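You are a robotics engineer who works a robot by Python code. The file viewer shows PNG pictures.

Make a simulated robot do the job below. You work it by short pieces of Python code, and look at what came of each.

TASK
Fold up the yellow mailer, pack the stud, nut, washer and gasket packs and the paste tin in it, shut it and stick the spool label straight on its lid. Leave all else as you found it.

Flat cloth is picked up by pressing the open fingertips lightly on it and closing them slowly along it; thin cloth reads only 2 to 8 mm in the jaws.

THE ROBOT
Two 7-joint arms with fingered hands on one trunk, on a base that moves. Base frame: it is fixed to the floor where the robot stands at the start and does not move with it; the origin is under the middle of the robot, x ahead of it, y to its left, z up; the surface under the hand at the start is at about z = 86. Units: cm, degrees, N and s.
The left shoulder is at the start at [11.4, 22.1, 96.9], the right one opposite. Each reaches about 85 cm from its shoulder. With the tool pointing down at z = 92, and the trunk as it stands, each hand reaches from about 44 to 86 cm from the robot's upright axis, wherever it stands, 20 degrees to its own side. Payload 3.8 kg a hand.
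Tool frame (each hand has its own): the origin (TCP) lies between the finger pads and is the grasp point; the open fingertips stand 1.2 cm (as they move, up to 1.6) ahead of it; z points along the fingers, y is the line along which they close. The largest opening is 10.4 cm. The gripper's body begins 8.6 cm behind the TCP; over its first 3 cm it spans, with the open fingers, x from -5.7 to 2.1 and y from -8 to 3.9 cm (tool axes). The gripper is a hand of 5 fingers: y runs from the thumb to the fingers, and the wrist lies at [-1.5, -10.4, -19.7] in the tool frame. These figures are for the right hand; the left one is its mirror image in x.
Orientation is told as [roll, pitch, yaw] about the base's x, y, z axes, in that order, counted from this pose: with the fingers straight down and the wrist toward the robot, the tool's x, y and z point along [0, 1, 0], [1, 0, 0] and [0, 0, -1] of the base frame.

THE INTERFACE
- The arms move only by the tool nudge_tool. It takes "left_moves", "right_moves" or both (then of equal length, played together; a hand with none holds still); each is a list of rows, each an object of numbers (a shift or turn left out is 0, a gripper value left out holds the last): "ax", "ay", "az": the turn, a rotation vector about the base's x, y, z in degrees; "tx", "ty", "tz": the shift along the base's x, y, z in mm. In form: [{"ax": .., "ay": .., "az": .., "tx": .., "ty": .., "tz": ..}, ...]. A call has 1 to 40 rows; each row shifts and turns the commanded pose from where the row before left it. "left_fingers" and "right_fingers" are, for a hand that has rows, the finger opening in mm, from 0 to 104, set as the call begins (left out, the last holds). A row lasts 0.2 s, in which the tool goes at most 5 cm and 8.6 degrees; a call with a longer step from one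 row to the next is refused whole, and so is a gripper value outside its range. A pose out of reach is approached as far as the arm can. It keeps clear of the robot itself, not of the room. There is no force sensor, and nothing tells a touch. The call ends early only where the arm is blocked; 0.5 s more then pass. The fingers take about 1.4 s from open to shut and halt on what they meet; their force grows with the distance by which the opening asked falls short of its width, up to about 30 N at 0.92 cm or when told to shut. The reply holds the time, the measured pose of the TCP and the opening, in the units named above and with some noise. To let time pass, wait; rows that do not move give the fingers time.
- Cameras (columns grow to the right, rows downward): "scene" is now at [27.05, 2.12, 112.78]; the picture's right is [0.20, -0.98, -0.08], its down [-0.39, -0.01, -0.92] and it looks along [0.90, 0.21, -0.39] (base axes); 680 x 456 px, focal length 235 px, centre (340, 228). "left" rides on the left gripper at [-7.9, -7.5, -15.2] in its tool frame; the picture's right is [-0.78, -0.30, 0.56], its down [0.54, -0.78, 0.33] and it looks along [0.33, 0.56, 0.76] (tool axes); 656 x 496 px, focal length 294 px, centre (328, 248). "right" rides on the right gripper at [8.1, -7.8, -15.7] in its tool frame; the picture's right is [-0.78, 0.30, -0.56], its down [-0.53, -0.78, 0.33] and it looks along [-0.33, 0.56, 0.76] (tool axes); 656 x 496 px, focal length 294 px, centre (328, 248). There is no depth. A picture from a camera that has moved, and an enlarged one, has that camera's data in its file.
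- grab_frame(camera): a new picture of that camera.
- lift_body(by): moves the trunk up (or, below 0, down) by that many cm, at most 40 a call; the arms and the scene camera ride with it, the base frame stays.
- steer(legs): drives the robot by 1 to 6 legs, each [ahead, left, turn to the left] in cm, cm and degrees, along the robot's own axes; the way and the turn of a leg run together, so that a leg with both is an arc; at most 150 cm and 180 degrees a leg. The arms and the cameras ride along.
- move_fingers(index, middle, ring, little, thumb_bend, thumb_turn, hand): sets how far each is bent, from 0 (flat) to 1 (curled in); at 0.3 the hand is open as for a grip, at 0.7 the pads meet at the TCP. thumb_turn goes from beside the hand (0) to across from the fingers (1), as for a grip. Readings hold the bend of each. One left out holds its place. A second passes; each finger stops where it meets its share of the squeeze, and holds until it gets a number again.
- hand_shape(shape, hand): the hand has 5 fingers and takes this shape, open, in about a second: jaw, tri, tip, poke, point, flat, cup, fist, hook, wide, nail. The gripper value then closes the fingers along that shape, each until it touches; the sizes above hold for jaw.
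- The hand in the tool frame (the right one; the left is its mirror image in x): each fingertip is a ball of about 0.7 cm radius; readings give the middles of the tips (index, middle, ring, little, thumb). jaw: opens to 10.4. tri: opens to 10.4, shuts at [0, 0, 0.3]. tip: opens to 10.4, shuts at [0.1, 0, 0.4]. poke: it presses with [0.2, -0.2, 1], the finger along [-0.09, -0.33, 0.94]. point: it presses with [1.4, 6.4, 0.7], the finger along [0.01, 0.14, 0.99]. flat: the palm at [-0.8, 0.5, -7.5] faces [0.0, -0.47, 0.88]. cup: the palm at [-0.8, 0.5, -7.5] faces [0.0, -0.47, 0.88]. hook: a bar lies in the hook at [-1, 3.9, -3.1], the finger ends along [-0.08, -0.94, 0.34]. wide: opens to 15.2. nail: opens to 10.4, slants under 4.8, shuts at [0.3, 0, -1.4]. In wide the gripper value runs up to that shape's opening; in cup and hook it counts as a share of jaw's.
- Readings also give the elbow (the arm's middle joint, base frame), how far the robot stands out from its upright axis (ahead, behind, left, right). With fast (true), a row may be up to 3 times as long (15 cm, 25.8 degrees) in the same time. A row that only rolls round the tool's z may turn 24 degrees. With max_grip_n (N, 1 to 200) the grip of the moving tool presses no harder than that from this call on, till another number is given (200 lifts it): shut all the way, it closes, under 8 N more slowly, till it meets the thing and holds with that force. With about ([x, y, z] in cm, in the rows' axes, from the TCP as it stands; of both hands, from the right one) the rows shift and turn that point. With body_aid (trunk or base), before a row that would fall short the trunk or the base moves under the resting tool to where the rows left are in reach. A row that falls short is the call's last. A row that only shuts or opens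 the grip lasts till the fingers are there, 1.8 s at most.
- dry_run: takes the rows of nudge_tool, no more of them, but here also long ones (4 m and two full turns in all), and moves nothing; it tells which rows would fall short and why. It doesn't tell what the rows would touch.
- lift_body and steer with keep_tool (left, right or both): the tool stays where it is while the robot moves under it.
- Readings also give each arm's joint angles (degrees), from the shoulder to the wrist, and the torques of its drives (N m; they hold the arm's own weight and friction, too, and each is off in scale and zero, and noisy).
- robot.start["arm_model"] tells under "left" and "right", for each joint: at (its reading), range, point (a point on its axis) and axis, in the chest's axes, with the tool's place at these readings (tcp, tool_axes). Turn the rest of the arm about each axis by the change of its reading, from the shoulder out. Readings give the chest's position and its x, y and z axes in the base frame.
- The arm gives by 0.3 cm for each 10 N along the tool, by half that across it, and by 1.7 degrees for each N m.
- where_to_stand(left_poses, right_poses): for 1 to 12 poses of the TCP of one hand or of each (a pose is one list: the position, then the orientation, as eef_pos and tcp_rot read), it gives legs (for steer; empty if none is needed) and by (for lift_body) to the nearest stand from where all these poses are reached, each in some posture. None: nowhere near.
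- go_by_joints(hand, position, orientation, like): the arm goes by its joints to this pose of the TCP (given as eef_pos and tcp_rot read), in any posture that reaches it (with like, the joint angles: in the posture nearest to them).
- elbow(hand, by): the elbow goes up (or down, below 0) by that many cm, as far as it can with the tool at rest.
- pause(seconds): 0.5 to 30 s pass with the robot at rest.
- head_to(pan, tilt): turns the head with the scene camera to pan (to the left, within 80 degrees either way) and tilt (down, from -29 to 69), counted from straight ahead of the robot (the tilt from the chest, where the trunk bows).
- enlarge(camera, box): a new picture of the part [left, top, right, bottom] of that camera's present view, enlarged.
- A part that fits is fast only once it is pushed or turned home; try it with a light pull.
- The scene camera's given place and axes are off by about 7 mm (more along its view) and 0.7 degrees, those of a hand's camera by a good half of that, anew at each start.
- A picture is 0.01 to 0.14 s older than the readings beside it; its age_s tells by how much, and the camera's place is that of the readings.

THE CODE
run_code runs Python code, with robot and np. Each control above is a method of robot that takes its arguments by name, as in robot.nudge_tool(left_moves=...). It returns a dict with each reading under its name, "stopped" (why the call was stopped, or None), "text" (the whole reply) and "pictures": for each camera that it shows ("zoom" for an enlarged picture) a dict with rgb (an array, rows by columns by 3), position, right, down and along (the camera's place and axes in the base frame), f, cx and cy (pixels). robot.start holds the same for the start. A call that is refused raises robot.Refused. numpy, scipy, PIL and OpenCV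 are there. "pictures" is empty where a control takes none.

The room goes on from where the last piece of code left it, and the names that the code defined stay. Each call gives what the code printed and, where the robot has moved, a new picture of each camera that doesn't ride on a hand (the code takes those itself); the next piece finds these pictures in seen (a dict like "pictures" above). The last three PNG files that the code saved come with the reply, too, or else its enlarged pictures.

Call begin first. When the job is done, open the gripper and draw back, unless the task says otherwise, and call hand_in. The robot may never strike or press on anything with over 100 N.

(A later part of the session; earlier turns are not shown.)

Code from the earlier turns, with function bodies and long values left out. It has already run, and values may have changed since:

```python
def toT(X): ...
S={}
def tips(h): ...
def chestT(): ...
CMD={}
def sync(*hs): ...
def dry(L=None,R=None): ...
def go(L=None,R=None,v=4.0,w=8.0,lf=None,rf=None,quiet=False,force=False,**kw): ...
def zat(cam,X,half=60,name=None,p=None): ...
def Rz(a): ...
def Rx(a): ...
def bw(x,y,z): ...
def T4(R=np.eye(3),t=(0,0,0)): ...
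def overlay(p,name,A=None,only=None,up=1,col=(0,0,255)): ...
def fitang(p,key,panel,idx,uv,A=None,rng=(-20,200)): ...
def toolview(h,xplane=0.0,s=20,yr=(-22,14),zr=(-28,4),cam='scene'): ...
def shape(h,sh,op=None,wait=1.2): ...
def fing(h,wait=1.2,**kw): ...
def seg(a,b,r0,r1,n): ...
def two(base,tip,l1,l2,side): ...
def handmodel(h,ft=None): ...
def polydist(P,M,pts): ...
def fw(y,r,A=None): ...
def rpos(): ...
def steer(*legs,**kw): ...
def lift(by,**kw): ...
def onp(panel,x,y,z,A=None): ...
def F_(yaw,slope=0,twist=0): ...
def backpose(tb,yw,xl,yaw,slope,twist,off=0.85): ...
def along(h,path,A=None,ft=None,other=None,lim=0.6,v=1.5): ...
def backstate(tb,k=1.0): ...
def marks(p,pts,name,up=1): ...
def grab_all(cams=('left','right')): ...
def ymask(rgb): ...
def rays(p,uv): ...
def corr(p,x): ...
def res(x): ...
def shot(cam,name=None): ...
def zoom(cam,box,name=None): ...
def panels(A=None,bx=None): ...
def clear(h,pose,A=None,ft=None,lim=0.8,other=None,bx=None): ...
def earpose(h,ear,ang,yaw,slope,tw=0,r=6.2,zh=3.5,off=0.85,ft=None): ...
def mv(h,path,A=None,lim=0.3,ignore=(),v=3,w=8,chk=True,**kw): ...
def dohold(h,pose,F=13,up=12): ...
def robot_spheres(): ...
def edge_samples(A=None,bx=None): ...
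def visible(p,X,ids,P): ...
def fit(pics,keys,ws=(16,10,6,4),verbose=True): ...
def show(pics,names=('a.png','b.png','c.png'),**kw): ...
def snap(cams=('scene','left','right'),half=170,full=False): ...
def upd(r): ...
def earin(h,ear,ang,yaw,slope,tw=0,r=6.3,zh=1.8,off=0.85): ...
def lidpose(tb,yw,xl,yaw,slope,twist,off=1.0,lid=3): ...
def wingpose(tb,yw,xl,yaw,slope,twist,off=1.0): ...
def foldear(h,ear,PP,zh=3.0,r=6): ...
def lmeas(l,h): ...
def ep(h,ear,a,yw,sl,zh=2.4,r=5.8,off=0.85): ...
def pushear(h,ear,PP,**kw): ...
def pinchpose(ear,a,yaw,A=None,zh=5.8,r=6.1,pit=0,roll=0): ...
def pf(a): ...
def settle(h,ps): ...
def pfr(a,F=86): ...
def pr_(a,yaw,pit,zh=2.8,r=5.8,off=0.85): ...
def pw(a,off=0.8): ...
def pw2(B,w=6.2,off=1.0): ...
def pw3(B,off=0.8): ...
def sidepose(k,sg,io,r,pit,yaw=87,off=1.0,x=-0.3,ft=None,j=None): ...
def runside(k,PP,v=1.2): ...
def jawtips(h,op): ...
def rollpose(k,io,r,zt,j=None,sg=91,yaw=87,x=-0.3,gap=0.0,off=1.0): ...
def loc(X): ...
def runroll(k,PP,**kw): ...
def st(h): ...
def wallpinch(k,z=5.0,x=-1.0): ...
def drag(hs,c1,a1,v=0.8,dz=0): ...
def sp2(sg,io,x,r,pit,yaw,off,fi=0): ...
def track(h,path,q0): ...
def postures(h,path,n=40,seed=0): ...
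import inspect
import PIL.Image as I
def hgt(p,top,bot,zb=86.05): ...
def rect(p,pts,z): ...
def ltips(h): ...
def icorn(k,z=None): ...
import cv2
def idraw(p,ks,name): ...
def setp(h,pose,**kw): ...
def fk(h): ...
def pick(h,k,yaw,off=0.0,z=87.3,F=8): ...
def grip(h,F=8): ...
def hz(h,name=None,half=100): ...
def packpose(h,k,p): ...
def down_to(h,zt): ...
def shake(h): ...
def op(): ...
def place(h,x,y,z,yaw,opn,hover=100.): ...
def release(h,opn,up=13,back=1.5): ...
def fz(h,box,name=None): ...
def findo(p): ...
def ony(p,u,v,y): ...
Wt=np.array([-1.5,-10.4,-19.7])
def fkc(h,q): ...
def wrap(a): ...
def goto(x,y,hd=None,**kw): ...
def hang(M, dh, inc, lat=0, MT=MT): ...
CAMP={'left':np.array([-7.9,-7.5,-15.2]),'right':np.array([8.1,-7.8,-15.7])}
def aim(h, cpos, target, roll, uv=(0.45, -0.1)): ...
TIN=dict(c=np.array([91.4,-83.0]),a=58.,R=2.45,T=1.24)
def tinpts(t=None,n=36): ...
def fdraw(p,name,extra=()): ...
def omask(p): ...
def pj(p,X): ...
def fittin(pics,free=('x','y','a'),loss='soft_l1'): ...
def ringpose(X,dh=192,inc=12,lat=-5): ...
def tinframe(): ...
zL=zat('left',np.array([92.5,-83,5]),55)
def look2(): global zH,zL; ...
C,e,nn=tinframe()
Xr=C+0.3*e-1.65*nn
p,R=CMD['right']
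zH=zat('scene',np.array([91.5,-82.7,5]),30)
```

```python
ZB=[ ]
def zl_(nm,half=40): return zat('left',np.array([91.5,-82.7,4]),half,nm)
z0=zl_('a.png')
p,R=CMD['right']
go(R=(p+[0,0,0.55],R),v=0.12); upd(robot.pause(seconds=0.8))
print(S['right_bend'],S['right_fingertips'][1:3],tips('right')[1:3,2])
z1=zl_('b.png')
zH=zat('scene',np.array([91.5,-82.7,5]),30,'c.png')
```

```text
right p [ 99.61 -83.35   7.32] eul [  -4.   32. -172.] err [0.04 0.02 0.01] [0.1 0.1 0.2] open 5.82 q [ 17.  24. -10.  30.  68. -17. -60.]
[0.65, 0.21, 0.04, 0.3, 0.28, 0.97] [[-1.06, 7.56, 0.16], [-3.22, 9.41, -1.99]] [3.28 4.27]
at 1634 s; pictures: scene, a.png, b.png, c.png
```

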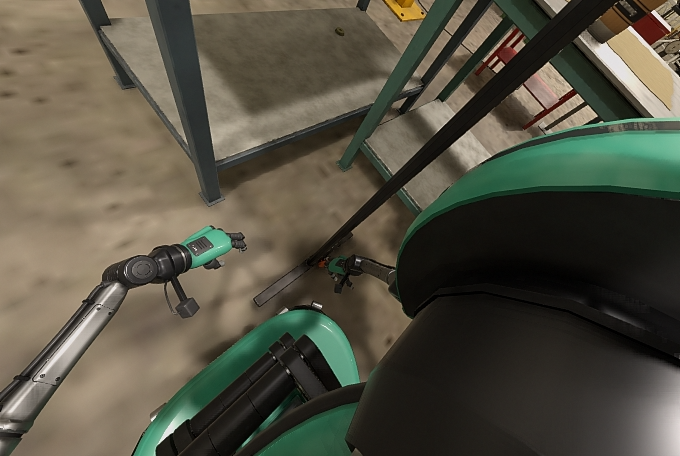

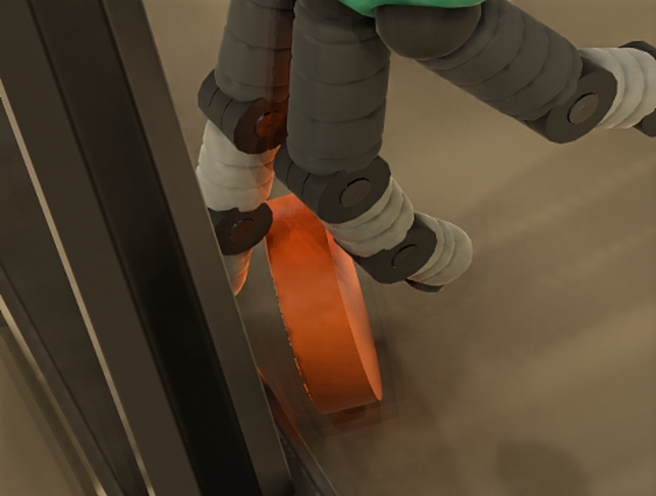

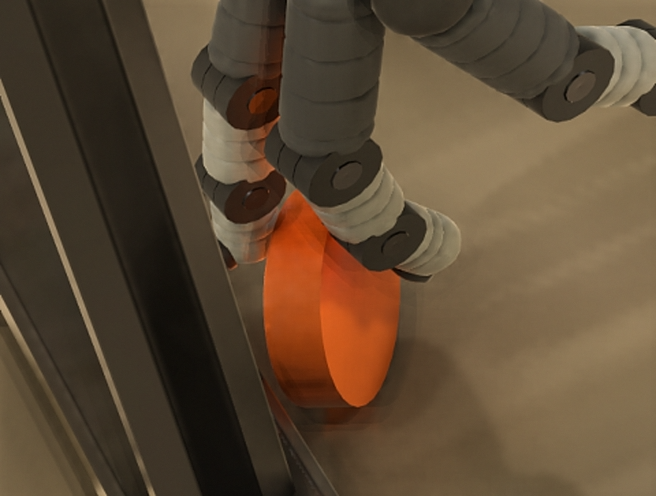

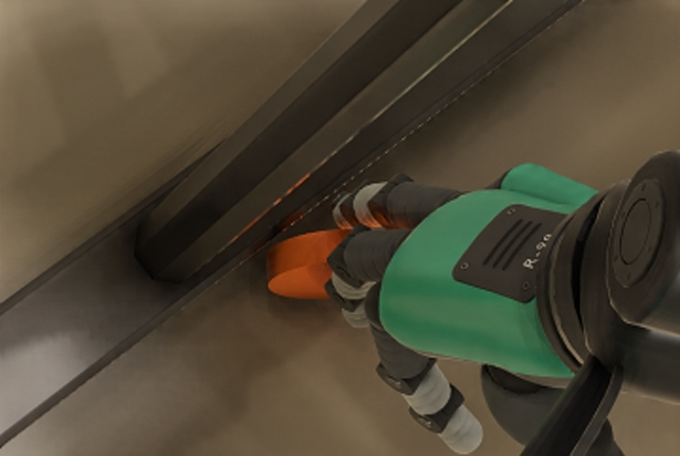

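```python
def crop(p,s=0.5): return cv2.resize(p['rgb'][110:460,170:490],None,fx=s,fy=s,interpolation=cv2.INTER_AREA)
def sheet(ims,name,cols=6):
    while len(ims)%cols: ims.append(np.zeros_like(ims[0]))
    I.fromarray(np.vstack([np.hstack(ims[i:i+cols]) for i in range(0,len(ims),cols)])).save(name)
ims=[]
for b in (0.2,0.19,0.18):
    upd(robot.move_fingers(middle=b,hand='right'))
    bad=False
    for k in range(3):
        ims.append(crop(zl_(None),0.8)); print(b,S['right_bend'][1:3],S['right_fingertips'][1:3])
        if abs(S['right_bend'][2]-0.04)>0.015: bad=True
        if k<2: upd(robot.pause(seconds=0.5))
    if bad or S['right_bend'][1]>b+0.005: break
sheet(ims,'a.png',3)
```

```text
0.2 [0.2, 0.04] [[-1.08, 7.61, 0.08], [-3.22, 9.41, -1.99]]
0.2 [0.2, 0.04] [[-1.08, 7.61, 0.08], [-3.22, 9.41, -1.99]]
0.2 [0.2, 0.04] [[-1.08, 7.61, 0.08], [-3.22, 9.41, -1.99]]
0.19 [0.19, 0.03] [[-1.1, 7.8, 0.01], [-3.22, 9.44, -1.92]]
0.19 [0.19, 0.02] [[-1.04, 7.92, 0.05], [-3.19, 9.61, -2.19]]
0.19 [0.19, 0.04] [[-1.12, 7.69, -0.05], [-3.24, 9.32, -2.03]]
at 1638 s; pictures: scene, a.png
```

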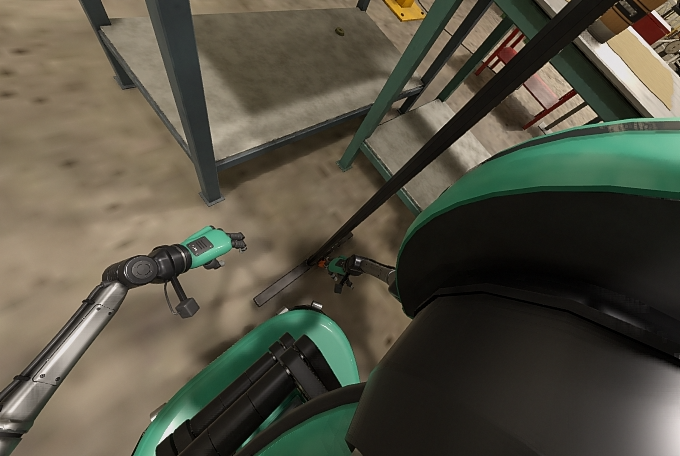

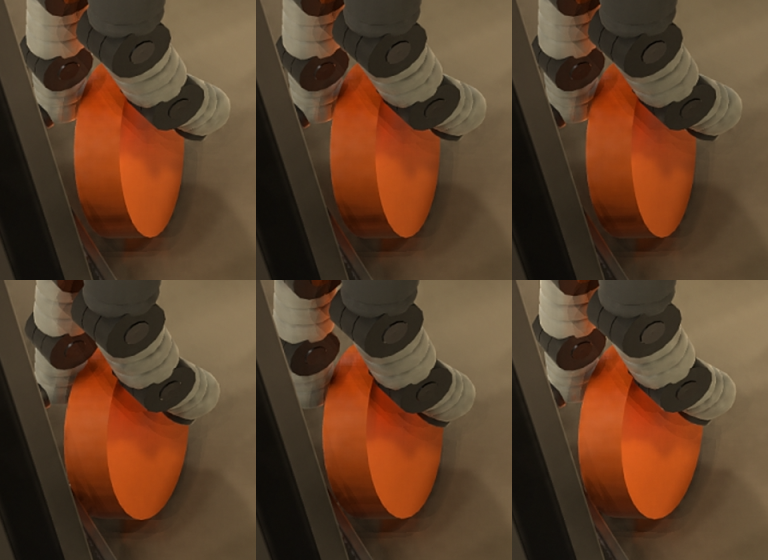

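```python
upd(robot.move_fingers(middle=0.24,hand='right')); upd(robot.pause(seconds=0.5))
upd(robot.move_fingers(middle=0.34,hand='right')); upd(robot.pause(seconds=0.5))
zl_('c.png')
p,R=CMD['right']
go(R=(p-0.15*nn+[0,0,1.2],R),v=0.25,quiet=True)
go(R=(p+[0,0,3.5],R),v=0.6,quiet=True)
go(R=(p+[5,0,3.7],R),v=1.0); upd(robot.pause(seconds=0.6))
def omask(p):
    im=cv2.GaussianBlur(p['rgb'],(5,5),0).astype(float)+1; r,g,b=im[...,0],im[...,1],im[...,2]
    m=((r>70)&(g/r<0.56)&(b/r<0.27)).astype(np.uint8)
    m=cv2.morphologyEx(m,cv2.MORPH_OPEN,np.ones((7,7),np.uint8))
    cs,_=cv2.findContours(m,cv2.RETR_EXTERNAL,cv2.CHAIN_APPROX_NONE)
    return max(cs,key=cv2.contourArea)[:,0,:].astype(float) if cs else None
look2()
t1=fittin([zL]); t2=fittin([zH])
```

```text
right p [104.74 -83.4   10.92] eul [  -5.   32. -172.] err [ 0.17 -0.03 -0.09] [0.2 0.1 0.3] open 5.8 q [ -2.  28.  -8.  54.  52. -18. -37.]
ring e,n,z [3.31 2.92 7.84] mid [5.2  7.57 7.82] [0.65, 0.34, 0.04, 0.3, 0.34, 0.97]
tin {'c': array([ 91.46, -82.51]), 'a': np.float64(49.941699118453634), 'R': 2.45, 'T': 1.24} rms 0.1756520746891709
tin {'c': array([ 91.98, -82.72]), 'a': np.float64(49.15593988017099), 'R': 2.45, 'T': 1.24} rms 0.10881921681027965
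at 1646 s; pictures: scene, c.png, a.png, b.png
```

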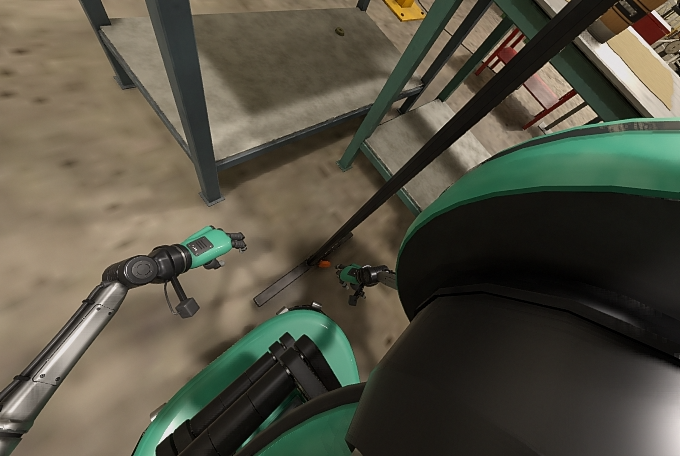

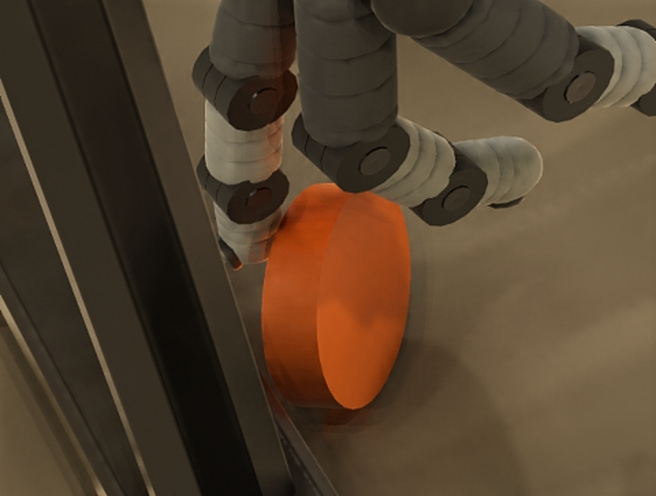

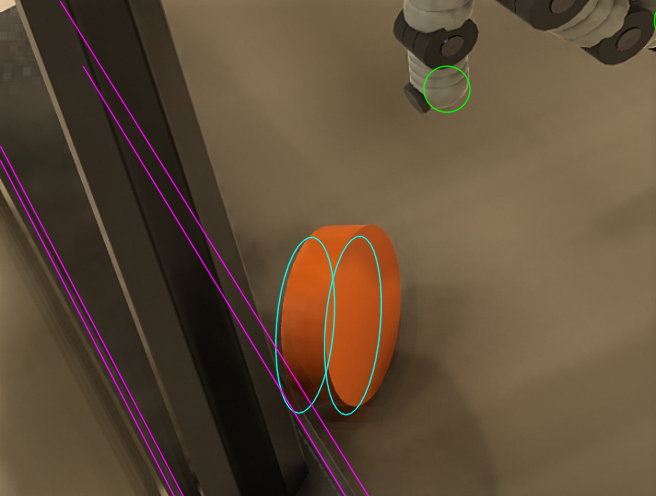

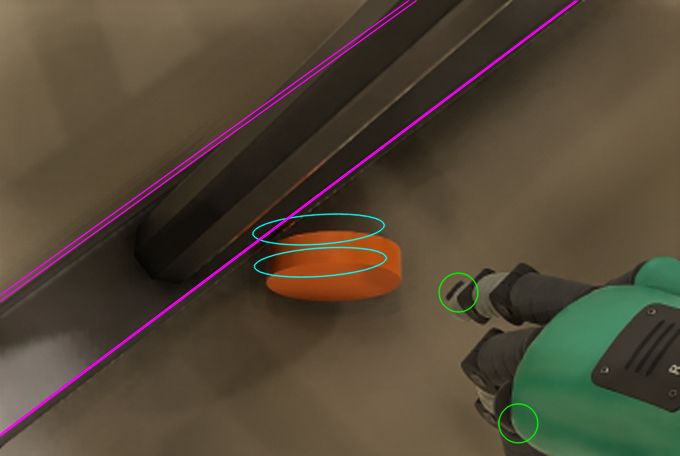

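```python
TIN.update(c=np.array([91.35,-82.55]),a=49.5)
goto(119,-150)
c,hd=rpos(); cp,CA=chestT(); SH=cp+CA@np.array([3.96,-22.12,0]); print(SH,tips('right'))
def fset(**k):
    upd(robot.move_fingers(hand='right',**k)); upd(robot.pause(seconds=0.8))
def fpose(i,X,dh=191,inc=12,lat=-5):
    _,R=hang([0,0,0],dh,inc,lat); return np.asarray(X)-R@np.array(S['right_fingertips'][i]),R
def watch(i,n=5):
    out=[]
    for k in range(n):
        upd(robot.pause(seconds=0.5)); out.append((S['right_bend'][i],S['right_fingertips'][i]))
    return out
for b in (0.04,0.12,0.2):
    fset(ring=b,middle=0.5,little=0.4,index=0.65)
    X=np.array([88.0,-108.5,6.0])
    go(R=fpose(2,X),v=1.2,quiet=True)
    z=3.9; go(R=fpose(2,[88,-108.5,z]),v=0.5,quiet=True); p,R=CMD['right']
    for dz in (-0.2,-0.4):
        try: go(R=(p+[0,0,dz],R),v=0.2,quiet=True)
        except Exception as e: print('stop'); break
        w=watch(2,4); print(b,dz,round(tips('right')[2,2],2),S['right_joint angles'][3],w)
    go(R=(p+[0,0,2.2],R),v=1,quiet=True)
```

```text
None [] (array([ 118.96, -150.23]), -179.6)
[ 103.79 -128.23   87.2 ] [[ 106.01 -107.67    9.8 ]
 [ 102.38 -106.56    7.87]
 [  97.49 -105.4     7.88]
 [ 100.31 -103.85    9.81]
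 [ 111.86 -106.31   13.88]]
0.04 -0.2 3.68 31.2 [(0.04, [-3.15, 9.28, -1.88]), (0.04, [-3.15, 9.28, -1.88]), (0.04, [-3.15, 9.28, -1.88]), (0.04, [-3.15, 9.28, -1.88])]
0.04 -0.4 3.7 29.3 [(0.02, [-3.13, 9.43, -1.98]), (0.0, [-3.25, 9.58, -2.22]), (0.0, [-3.35, 9.87, -2.62]), (0.04, [-3.19, 9.4, -2.07])]
0.12 -0.2 3.89 32.5 [(0.12, [-3.0, 8.41, -1.04]), (0.12, [-3.0, 8.41, -1.04]), (0.12, [-3.0, 8.41, -1.04]), (0.12, [-3.0, 8.41, -1.04])]
0.12 -0.4 3.7 30.6 [(0.12, [-3.09, 8.53, -1.17]), (0.12, [-3.03, 8.39, -1.09]), (0.12, [-3.03, 8.39, -1.09]), (0.12, [-3.12, 8.38, -1.2])]
0.2 -0.2 3.8 30.4 [(0.2, [-2.89, 7.42, -0.58]), (0.2, [-2.89, 7.42, -0.58]), (0.2, [-2.89, 7.42, -0.58]), (0.2, [-2.89, 7.42, -0.58])]
0.2 -0.4 3.82 28.9 [(0.2, [-2.92, 7.31, -0.5]), (0.19, [-2.98, 7.42, -0.58]), (0.22, [-2.74, 7.09, -0.37]), (0.2, [-3.09, 7.42, -0.66])]
at 1679 s; pictures: scene
```

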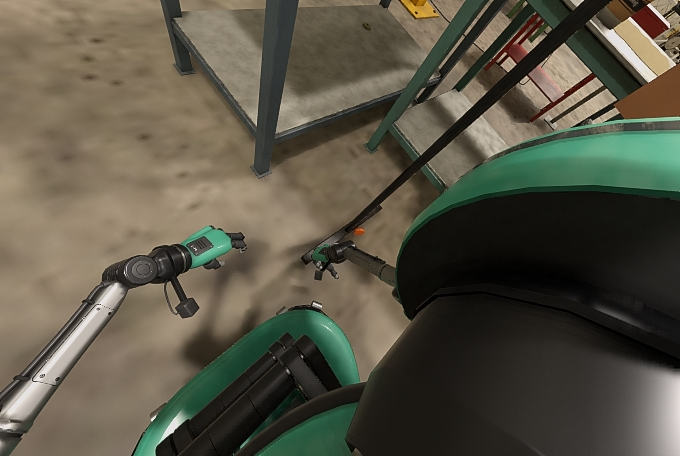

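```python
goto(125,-158)
pL,RL=CMD['left']; go(L=(pL+[-4,-14,6],RL),v=3)
p,R=CMD['right']; go(R=(p+[0,0,3],R),v=1.5)
shape('right','tri',op=35,wait=2); print(S['right_fingertips'])
c,hd=rpos(); cp,CA=chestT(); SH=cp+CA@np.array([3.96,-22.12,0]); print(SH,c,hd)
THB=np.array([0,-1.3,0.3])
def rob(a,r,z=0):
    c,hd=rpos(); return np.r_[c,z]+Rz(hd)@np.array([a,-r,0])
def pinchp(X,dh,blend=1.0):
    # thumb tip at X, wrist->thumb line along the shoulder line, back of hand toward dh
    cp,CA=chestT(); SHh=cp+CA@np.array([3.96,-22.12,0])
    u=THB-Wt; u/=np.linalg.norm(u); d=np.array([0,u[2],-u[1]]); d/=np.linalg.norm(d); Bt=np.c_[np.cross(d,u),d,u]
    U=np.asarray(X)-SHh; U/=np.linalg.norm(U); U=blend*U+(1-blend)*np.array([0,0,-1.]); U/=np.linalg.norm(U)
    Dd=Rz(dh)@np.array([1.,0,0]); Dd-=U*(Dd@U); Dd/=np.linalg.norm(Dd)
    R=np.c_[np.cross(Dd,U),Dd,U]@Bt.T
    return np.asarray(X)-R@THB,R,np.linalg.norm(np.asarray(X)-R@(THB-Wt)-SHh)
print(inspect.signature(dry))
for a,r in ((30,14),(30,20),(28,27),(24,32),(18,36),(10,36)):
    X=rob(a,r); h=np.linalg.norm((X-SH)[:2]); zmin=SH[2]-np.sqrt((62.15+22.03)**2-h*h)
    out=np.degrees(np.arctan2(*(X-np.r_[c,0])[1::-1]))
    for dh in (out,out+60,out-60):
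        p1,R1,_=pinchp(X+[0,0,zmin+5],dh); p2,R2,dd=pinchp(X+[0,0,zmin],dh)
        t=dry(R=[(p1,R1),(p2,R2)])
        print((a,r),round(h,1),round(zmin,2),round(dh),str(t)[:230].replace('\n',' '))
```

```text
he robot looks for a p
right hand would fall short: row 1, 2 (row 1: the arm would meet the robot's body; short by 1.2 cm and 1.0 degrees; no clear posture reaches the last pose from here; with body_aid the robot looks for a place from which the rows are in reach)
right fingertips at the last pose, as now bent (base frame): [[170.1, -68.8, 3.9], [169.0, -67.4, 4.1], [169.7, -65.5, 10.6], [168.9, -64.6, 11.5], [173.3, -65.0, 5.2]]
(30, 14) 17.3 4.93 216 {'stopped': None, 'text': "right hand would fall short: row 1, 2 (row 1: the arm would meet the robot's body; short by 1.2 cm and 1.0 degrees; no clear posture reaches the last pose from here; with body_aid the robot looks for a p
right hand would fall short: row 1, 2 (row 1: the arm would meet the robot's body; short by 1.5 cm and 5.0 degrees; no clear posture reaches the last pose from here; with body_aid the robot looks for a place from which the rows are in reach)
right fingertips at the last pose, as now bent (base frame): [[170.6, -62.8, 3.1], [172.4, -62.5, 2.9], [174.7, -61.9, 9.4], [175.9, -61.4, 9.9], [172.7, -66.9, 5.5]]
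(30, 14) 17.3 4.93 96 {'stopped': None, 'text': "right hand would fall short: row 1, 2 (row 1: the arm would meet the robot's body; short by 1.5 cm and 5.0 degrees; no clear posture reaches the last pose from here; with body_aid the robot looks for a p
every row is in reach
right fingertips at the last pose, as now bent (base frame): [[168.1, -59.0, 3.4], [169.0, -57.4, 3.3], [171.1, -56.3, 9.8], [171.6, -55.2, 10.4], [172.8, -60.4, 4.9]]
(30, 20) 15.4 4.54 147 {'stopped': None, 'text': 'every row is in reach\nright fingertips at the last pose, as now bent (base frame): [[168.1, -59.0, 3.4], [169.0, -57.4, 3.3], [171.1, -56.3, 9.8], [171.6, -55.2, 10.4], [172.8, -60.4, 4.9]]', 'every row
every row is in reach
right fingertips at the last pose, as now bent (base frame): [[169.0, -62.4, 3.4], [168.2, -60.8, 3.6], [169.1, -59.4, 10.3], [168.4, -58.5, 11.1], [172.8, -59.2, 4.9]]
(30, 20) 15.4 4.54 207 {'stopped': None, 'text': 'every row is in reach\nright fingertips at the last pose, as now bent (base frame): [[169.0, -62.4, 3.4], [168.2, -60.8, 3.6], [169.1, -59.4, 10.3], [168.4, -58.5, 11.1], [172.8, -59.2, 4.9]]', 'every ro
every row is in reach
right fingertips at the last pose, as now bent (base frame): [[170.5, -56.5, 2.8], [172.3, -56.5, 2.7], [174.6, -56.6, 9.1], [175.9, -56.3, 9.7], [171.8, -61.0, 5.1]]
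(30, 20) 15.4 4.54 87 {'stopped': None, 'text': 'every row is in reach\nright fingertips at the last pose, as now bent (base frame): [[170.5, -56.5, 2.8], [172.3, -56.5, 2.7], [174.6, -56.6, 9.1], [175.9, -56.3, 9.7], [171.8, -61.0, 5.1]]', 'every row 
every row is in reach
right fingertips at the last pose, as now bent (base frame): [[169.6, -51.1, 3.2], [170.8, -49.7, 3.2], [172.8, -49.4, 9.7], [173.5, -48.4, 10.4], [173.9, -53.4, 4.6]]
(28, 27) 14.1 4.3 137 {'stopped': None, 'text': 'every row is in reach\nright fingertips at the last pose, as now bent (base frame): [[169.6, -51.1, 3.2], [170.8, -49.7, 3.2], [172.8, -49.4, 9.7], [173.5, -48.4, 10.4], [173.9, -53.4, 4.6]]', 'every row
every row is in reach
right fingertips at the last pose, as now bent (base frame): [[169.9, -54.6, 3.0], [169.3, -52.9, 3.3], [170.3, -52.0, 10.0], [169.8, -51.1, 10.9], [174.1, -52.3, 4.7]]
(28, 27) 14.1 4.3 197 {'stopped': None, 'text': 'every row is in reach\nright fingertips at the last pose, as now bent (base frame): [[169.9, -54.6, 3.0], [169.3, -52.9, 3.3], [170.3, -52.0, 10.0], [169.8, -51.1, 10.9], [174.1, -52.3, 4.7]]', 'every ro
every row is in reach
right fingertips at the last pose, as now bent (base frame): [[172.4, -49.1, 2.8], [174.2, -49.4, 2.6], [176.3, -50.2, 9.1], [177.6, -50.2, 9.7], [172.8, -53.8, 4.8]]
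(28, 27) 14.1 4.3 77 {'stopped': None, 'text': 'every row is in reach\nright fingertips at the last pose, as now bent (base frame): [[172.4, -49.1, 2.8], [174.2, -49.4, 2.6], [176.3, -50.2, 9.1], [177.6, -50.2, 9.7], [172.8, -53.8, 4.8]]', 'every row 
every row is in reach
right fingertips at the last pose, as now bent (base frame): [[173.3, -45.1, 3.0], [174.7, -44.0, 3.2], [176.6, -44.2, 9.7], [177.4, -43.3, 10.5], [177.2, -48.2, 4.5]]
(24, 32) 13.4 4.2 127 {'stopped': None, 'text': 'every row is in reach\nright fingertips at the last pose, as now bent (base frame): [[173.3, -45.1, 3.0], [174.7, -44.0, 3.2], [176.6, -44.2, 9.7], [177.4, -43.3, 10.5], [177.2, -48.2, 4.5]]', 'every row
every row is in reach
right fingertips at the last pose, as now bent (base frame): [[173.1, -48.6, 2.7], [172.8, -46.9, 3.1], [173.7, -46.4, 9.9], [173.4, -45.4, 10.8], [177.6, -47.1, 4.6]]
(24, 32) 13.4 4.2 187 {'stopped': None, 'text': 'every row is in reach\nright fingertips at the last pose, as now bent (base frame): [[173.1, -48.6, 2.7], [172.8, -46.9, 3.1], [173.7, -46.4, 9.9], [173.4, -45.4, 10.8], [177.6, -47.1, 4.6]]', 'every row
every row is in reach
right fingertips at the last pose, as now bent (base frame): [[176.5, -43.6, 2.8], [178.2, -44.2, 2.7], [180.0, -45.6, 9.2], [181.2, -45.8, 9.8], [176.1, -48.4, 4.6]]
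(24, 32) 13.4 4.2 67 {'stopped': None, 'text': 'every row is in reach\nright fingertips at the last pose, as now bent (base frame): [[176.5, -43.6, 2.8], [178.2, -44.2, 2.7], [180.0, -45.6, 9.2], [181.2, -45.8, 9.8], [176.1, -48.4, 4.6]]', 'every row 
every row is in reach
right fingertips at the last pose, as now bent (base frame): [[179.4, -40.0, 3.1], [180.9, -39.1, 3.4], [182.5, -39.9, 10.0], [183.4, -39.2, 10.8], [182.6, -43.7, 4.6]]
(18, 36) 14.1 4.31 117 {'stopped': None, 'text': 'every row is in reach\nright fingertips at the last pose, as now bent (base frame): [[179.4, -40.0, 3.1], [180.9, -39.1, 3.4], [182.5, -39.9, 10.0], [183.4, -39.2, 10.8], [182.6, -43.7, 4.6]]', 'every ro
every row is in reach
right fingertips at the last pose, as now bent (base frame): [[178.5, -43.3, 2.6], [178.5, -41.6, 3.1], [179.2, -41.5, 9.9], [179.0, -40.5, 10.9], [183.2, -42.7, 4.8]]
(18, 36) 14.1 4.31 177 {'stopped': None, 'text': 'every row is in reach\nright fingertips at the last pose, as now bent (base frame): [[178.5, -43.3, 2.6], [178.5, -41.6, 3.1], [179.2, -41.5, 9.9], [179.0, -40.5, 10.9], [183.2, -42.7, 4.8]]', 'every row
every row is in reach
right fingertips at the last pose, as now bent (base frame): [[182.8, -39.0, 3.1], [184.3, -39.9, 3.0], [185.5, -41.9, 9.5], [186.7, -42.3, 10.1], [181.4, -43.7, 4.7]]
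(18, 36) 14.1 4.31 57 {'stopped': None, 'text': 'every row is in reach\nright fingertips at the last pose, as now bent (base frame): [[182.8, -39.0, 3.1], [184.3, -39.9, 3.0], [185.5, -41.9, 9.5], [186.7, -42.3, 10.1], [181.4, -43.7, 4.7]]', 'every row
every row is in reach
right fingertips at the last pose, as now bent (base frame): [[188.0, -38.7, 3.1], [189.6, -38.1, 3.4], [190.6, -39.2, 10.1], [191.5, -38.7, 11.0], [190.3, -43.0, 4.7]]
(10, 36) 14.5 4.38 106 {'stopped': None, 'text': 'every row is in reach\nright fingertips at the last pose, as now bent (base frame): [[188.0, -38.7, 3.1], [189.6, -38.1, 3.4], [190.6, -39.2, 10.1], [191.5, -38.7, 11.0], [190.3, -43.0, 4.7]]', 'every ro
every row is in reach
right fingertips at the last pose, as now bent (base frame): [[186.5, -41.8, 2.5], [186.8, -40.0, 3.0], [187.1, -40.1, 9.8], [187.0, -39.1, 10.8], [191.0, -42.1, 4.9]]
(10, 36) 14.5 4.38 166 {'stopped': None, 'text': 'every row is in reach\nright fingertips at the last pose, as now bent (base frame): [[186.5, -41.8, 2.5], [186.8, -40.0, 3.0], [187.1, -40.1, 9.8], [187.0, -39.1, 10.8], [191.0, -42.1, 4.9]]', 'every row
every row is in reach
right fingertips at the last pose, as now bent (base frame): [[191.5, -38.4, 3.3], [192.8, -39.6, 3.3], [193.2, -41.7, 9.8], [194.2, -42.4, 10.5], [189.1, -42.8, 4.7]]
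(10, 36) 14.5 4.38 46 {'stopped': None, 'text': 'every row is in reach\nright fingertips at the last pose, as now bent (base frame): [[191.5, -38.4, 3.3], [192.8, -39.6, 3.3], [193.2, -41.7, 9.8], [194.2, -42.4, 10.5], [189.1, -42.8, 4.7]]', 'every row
at 1689 s; pictures: scene
```

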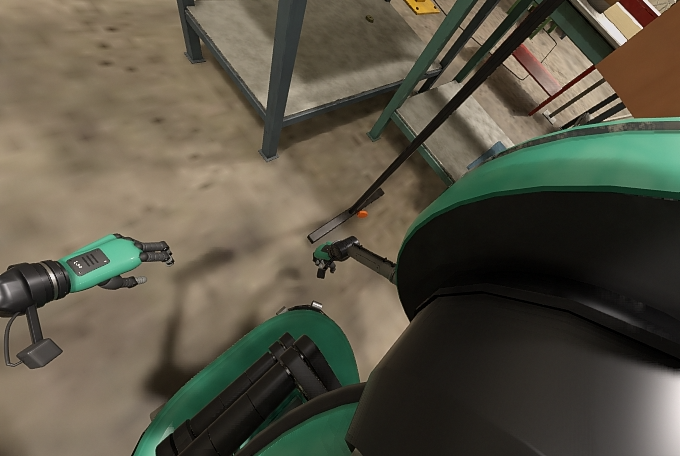

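```python
sync('left','right')
fset(index=0.95,middle=0.1,ring=0.95,little=0.95,thumb_bend=0.3,thumb_turn=1.0); upd(robot.pause(seconds=2))
print(S['right_fingertips'],S['right_bend'])
c,hd=rpos(); BF=np.array([116.8,-126.4]); sh=np.r_[c-BF,0]
go(R=fpose(1,np.array([97.,-81.5,7.5])+sh,dh=185,inc=11,lat=-10),v=1.5)
print(toT(np.array(S['right_elbow']))-sh)
pL,RL=aim('left',np.array([83.,-122,42])+sh,np.array([92.,-83,4])+sh,100,uv=(0.45,-0.15))
go(L=(pL,RL),v=3)
goto(121,-138); goto(117.5,-128); goto(*BF)
print(tips('right')[1],S['stands out'])
def look3(ti=(1,),X=None):
    global zL,zH
    X=np.r_[TIN['c'],4] if X is None else X
    zL=zat('left',X,50); zH=zat('scene',X,30)
    fdraw(zL,'a.png',tips('right')[list(ti)]); fdraw(zH,'b.png',tips('right')[list(ti)])
look3(); t1=fittin([zL]); t2=fittin([zH])
```

```text
[[0.49, -1.63, -3.94], [-1.14, 9.21, -0.7], [-2.47, -1.35, -5.4], [-3.46, -1.25, -6.0], [-0.01, -5.85, 0.24]] [0.91, 0.1, 0.95, 0.95, 0.33, 0.97]
right p [ 113.   -114.34   11.79] eul [-10.  32. 178.] err [-0.11  0.18  0.12] [-0.   0.2  0.2] open 5.46 q [ -5.  24.  -1.  59.  29. -20. -14.]
[114.39 -91.98  64.11]
left p [  84.6  -142.85   28.39] eul [-10. -14.  97.] err [0.07 0.17 0.36] [-0.1  0.1 -0.2] open 4.03 q [ 48.   6. -62.  62.  77. -38. -67.]
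None [] (array([ 121.5 , -138.04]), -179.3)
None [] (array([ 117.27, -128.39]), -179.2)
None [] (array([ 116.63, -126.08]), -179.4)
[ 96.8  -81.13   7.66] [48.2, 37.2, 33.1, 48.7]
tin {'c': array([ 91.53, -82.67]), 'a': np.float64(49.777934522773634), 'R': 2.45, 'T': 1.24} rms 0.1800262169052165
tin {'c': array([ 91.99, -82.71]), 'a': np.float64(49.364164582174546), 'R': 2.45, 'T': 1.24} rms 0.0958010100941314
at 1701 s; pictures: scene, a.png, b.png
```

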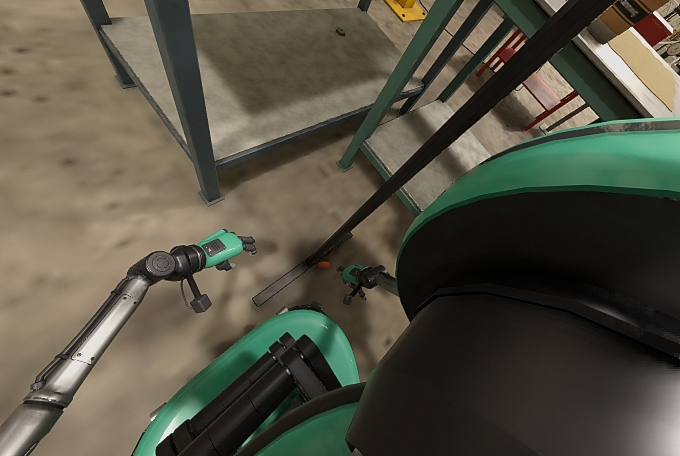

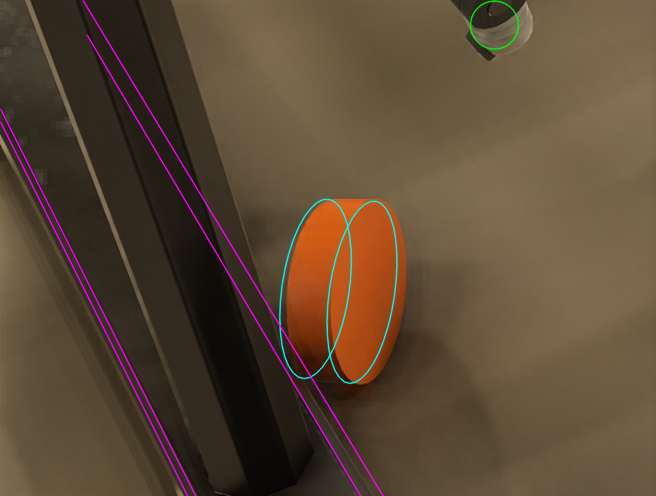

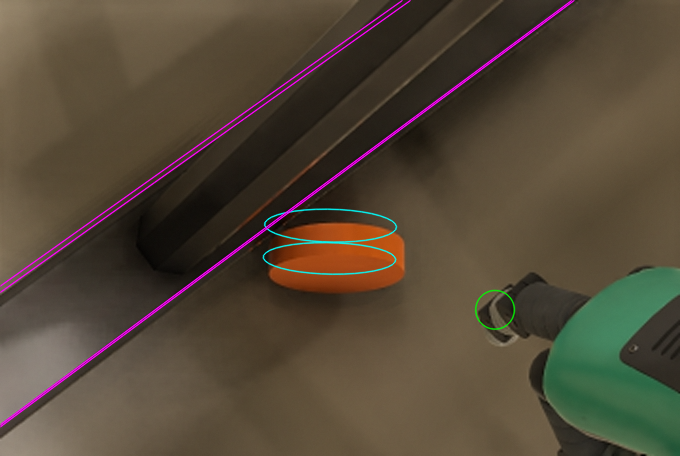

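```python
OFH=np.array([0.63,-0.16]); OFL=np.array([0.18,-0.12])
HP=dict(dh=185,inc=11,lat=-10)
def tipat(e_,n_,z,ang=0):
    a=TIN['a']+ang; return np.r_[TIN['c'],z]+Rz(a)@np.array([e_,-n_,0])
def tl(i=1):
    C,e,nn=tinframe(); T=tips('right')[i]; return np.round([(T-C)@e,(T-C)@nn,T[2]],2)
def tgo(Xs,v=0.4,i=1,**k):
    go(R=[fpose(i,X,**{**HP,**k}) for X in Xs],v=v,quiet=True); upd(robot.pause(seconds=0.5)); print('tip e,n,z',tl(i),'q4',S['right_joint angles'][3],S['right_bend'][i])
tgo([tipat(2.0,-2.0,7.3)],v=1.0)
tgo([tipat(2.0,-2.0,2.8)],v=0.5)
zat('left',np.r_[TIN['c'],4],50,'c.png')
tgo([tipat(1.95,-1.1,2.8)],v=0.12)
look3()
```

```text
tip e,n,z [ 1.96 -1.98  7.24] q4 54.9 0.1
tip e,n,z [ 1.95 -1.95  2.8 ] q4 23.6 0.1
tip e,n,z [ 1.96 -0.99  2.67] q4 26.2 0.1
at 1709 s; pictures: scene, c.png, a.png, b.png
```

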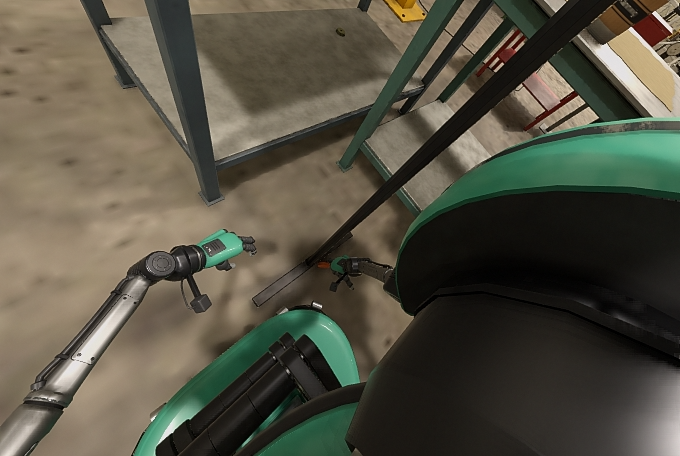

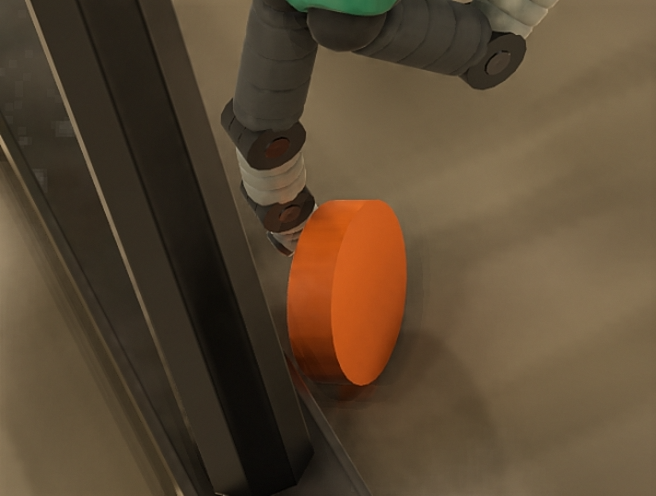

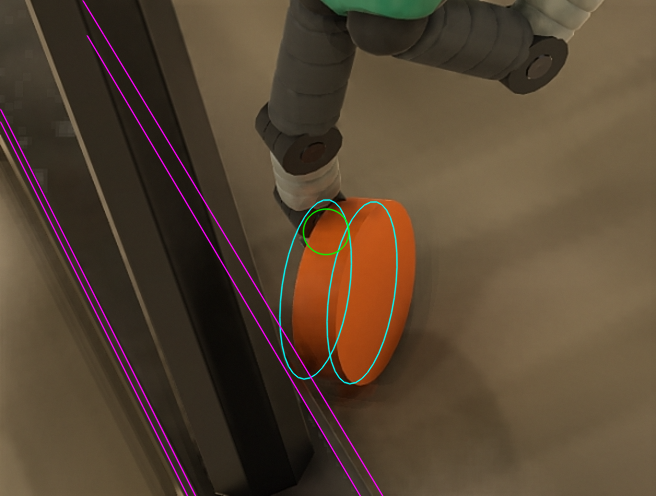

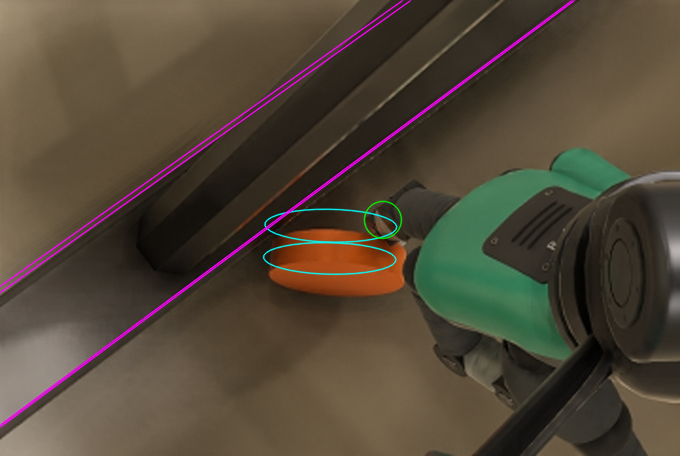

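```python
def tinpts(t=None,n=36):
    t=t or TIN; tilt=t.get('t',0.); s=1 if tilt>=0 else -1
    th=np.linspace(0,2*np.pi,n,endpoint=False); out=[]
    piv=np.array([0,-s*t['T']/2,0])
    for k in (1,-1):
        P=np.c_[t['R']*np.cos(th),np.full(n,-k*t['T']/2),t['R']+t['R']*np.sin(th)]
        P=(P-piv)@Rx(tilt).T+piv
        out.append(P@Rz(t['a']).T+np.r_[t['c'],0])
    return out
def fittin(pics,offs,free=('x','y','a','t'),init=None,quiet=False):
    T0=dict(init or TIN); T0.setdefault('t',0.); CS=[omask(p)[::4] for p in pics]
    def mk(v):
        t=dict(T0); d=dict(zip(free,v)); t['c']=np.array([d.get('x',T0['c'][0]),d.get('y',T0['c'][1])]); t['a']=d.get('a',T0['a']); t['t']=d.get('t',T0['t']); return t
    def res(v):
        t=mk(v); X=np.vstack(tinpts(t,48)); out=[]
        for p,C,o in zip(pics,CS,offs):
            H=cv2.convexHull(pj(p,X+np.r_[o,0]).astype(np.float32)); s=np.linalg.norm(np.r_[t['c'],2.4]-p['position'])/p['f']
            out+=[cv2.pointPolygonTest(H,(float(u),float(w)),True)*s for u,w in C]
        return np.array(out)
    v=np.array([{'x':T0['c'][0],'y':T0['c'][1],'a':T0['a'],'t':T0['t']}[k] for k in free],float)
    st=np.array([0.02 if k in 'xy' else 0.3 for k in free])
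    for it,sc in enumerate([1,1,.5,.5,.25,.25,.12,.12,.06,.06,.06,.06,.06,.06]):
        r=res(v); J=np.array([(res(v+d)-res(v-d))/2 for d in np.diag(st)]).T
        w=1/(1+(r/sc)**2); w[r<0]=np.maximum(w[r<0],0.15)
        v=v-st*np.linalg.solve(J.T@(J*w[:,None])+1e-5*np.eye(len(v)),J.T@(w*r))
    t=mk(v); r=res(v)
    if not quiet: print('tin',np.round(t['c'],2),round(t['a'],1),'tilt',round(t['t'],1),'med',round(np.median(np.abs(r)),3))
    return t
fittin([zL,zH],[OFL,OFH]); fittin([zL],[OFL])
tgo([tipat(2.0,-1.9,2.8)],v=0.12)
look3(); t=fittin([zL,zH],[OFL,OFH]); t=fittin([zL,zH],[OFL,OFH],free=('x','y','a'))
```

```text
tin [ 91.47 -82.65] 47.4 tilt 0.5 med 0.015
tin [ 91.48 -82.65] 47.7 tilt 0.5 med 0.011
tip e,n,z [ 1.94 -1.85  2.67] q4 23.3 0.1
tin [ 91.48 -82.69] 47.6 tilt -2.6 med 0.012
tin [ 91.39 -82.59] 46.1 tilt 0.0 med 0.06
at 1711 s; pictures: scene, a.png, b.png
```

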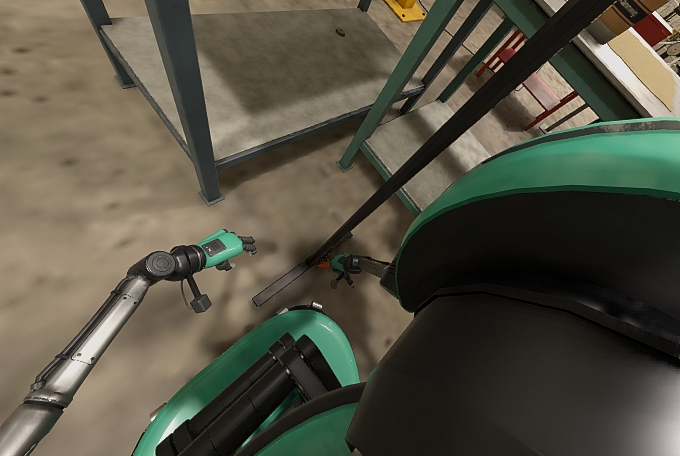

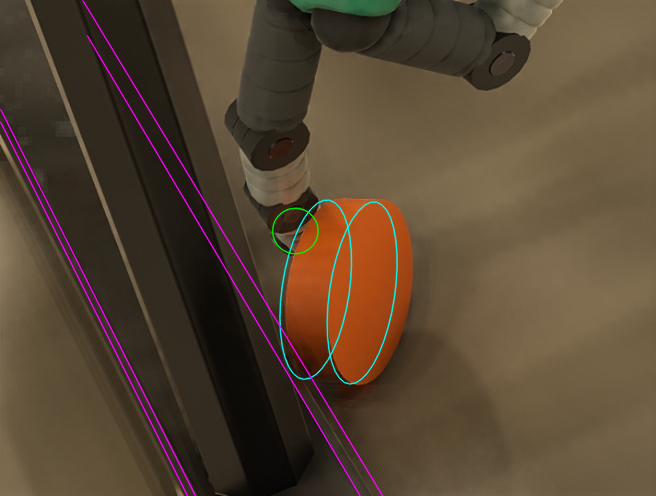

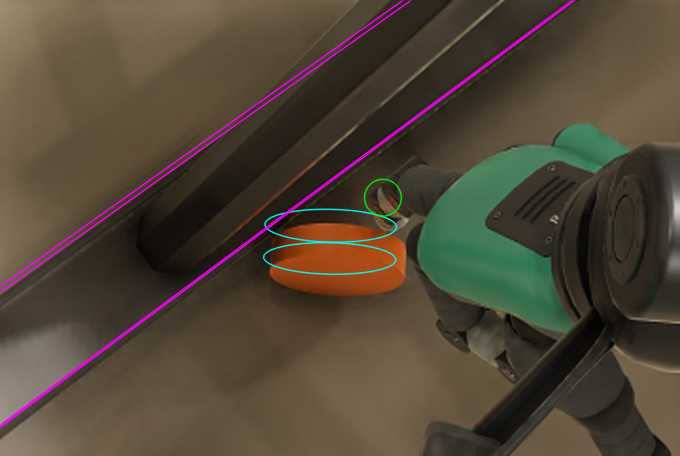

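```python
TIN.update(c=np.array([91.45,-82.65]),a=47.6)
def meastin(quiet=False):
    global zL,zH
    X=np.r_[TIN['c'],4]; zL=zat('left',X,50); zH=zat('scene',X,30)
    return fittin([zL,zH],[OFL,OFH],init=CUR,quiet=quiet)
CUR=dict(TIN,t=-2.6)
tgo([tipat(2.05,-1.8,3.0)],v=0.2); tgo([tipat(2.05,-1.3,2.95)],v=0.12); CUR=meastin()
for k in range(1,7):
    tgo([tipat(2.05,-1.3,2.95-0.08*k,ang=-5.5*k)],v=0.1); CUR=meastin()
    if CUR['t']>4: break
fdraw(zL,'a.png',tips('right')[[1]]); fdraw(zH,'b.png',tips('right')[[1]])
```

```text
tip e,n,z [ 1.96 -1.79  3.1 ] q4 27.8 0.1
tip e,n,z [ 2.06 -1.32  2.99] q4 28.0 0.1
tin [ 91.48 -82.66] 47.4 tilt -1.1 med 0.014
tip e,n,z [ 2.06 -1.18  2.88] q4 27.7 0.1
tin [ 91.48 -82.64] 47.4 tilt 2.4 med 0.013
tip e,n,z [ 2.28 -0.79  2.59] q4 27.1 0.1
tin [ 91.51 -82.62] 45.4 tilt 6.9 med 0.017
at 1717 s; pictures: scene, a.png, b.png
```

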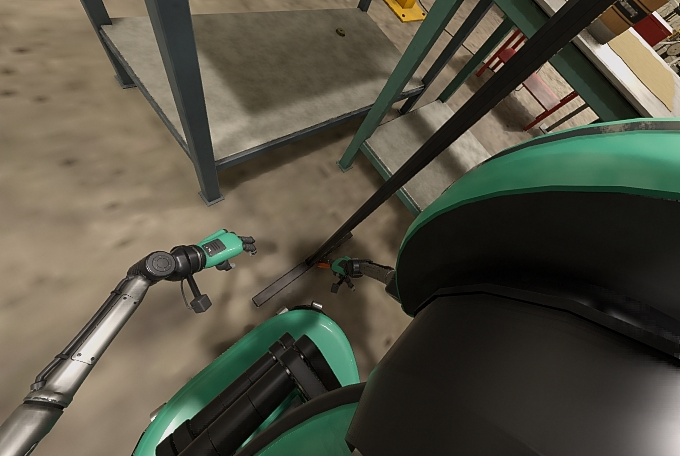

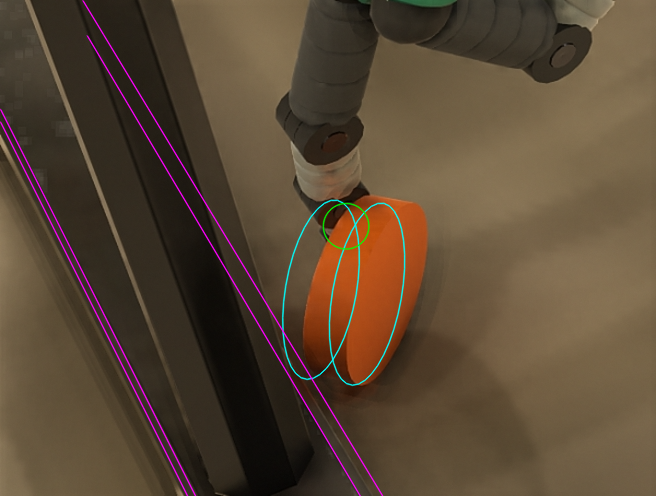

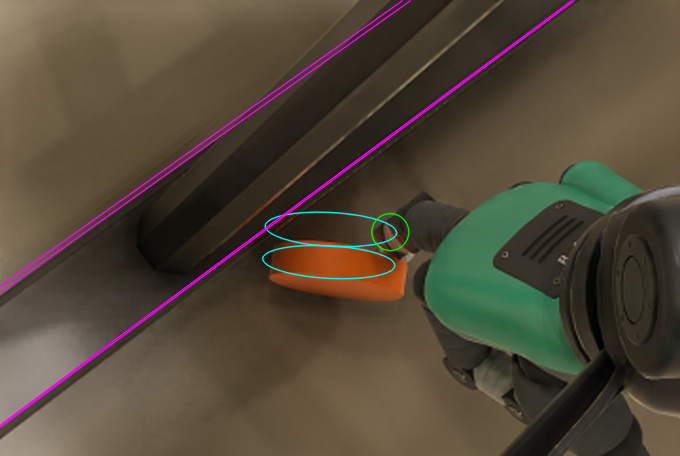

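```python
tgo([tipat(2.15,-1.3,2.8)],v=0.06); CUR=meastin()
tgo([tipat(2.1,-1.9,3.0)],v=0.1); CUR=meastin()
fdraw(zL,'a.png',tips('right')[[1]]); fdraw(zH,'b.png',tips('right')[[1]])
```

```text
tip e,n,z [ 2.12 -1.18  2.67] q4 24.3 0.1
tin [ 91.51 -82.68] 44.6 tilt -2.6 med 0.015
tip e,n,z [ 2.16 -1.84  2.86] q4 25.8 0.1
tin [ 91.51 -82.67] 44.5 tilt -2.6 med 0.014
at 1722 s; pictures: scene, a.png, b.png
```

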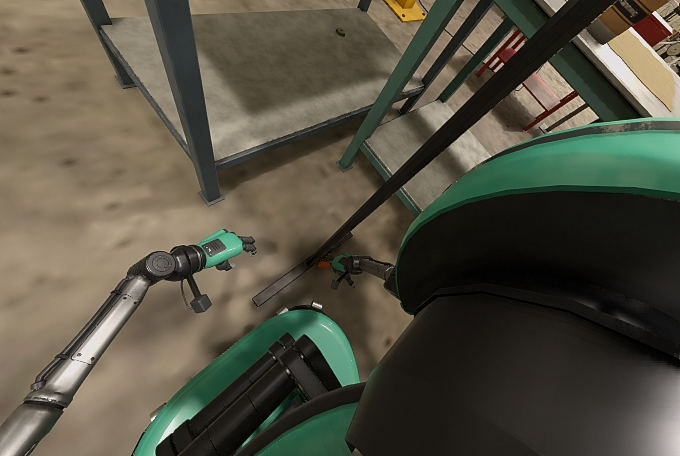

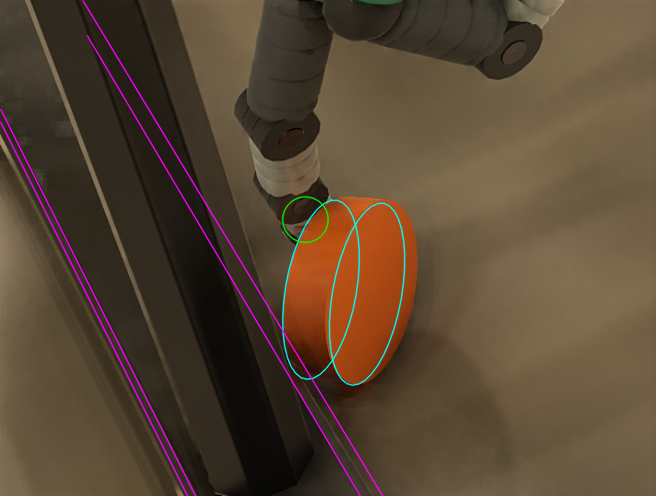

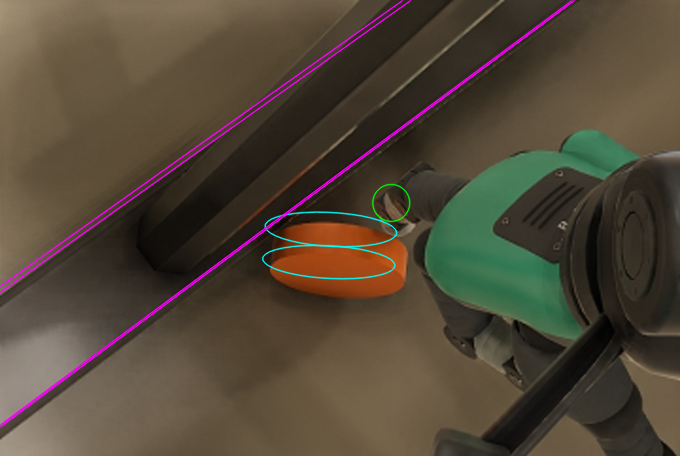

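```python
TIN.update(c=CUR['c'].copy(),a=CUR['a'])
HB=dict(dh=185,inc=16,lat=-3)
tgo([tipat(2.1,-2.1,7.0)],v=0.8)
p,R=fpose(1,tipat(-3.15,0,4.1),**HB)
for nm,l,r in (('mcp idx',[0.6,2.6,-8.3],1.3),('back',[-1,0,-11],2.2),('barrel',[-1.5,-8,-17],3.5),('wrist',Wt,4.5),('cam',CAMP['right'],3)):
    X=p+R@np.array(l,float); print(nm,np.round(X,1),'post clr',round(np.linalg.norm(X[:2]-[87.8,-88.5])-1.3-r,1))
tgo([tipat(-3.15,0,7.0)],v=0.8,**HB)
tgo([tipat(-3.15,0,4.15)],v=0.4,**HB)
look3()
```

```text
tip e,n,z [ 1.97 -2.07  6.89] q4 53.6 0.1
mcp idx [ 91.7 -86.7  13.9] post clr 1.7
back [ 92.6 -85.2  17.5] post clr 2.4
barrel [ 96.9 -84.6  26.6] post clr 5.1
wrist [ 97.7 -84.6  30.1] post clr 4.9
cam [ 98.  -94.1  25. ] post clr 7.4
tip e,n,z [-3.09  0.    7.02] q4 54.6 0.1
tip e,n,z [-3.19  0.2   4.05] q4 38.3 0.1
at 1729 s; pictures: scene, a.png, b.png
```

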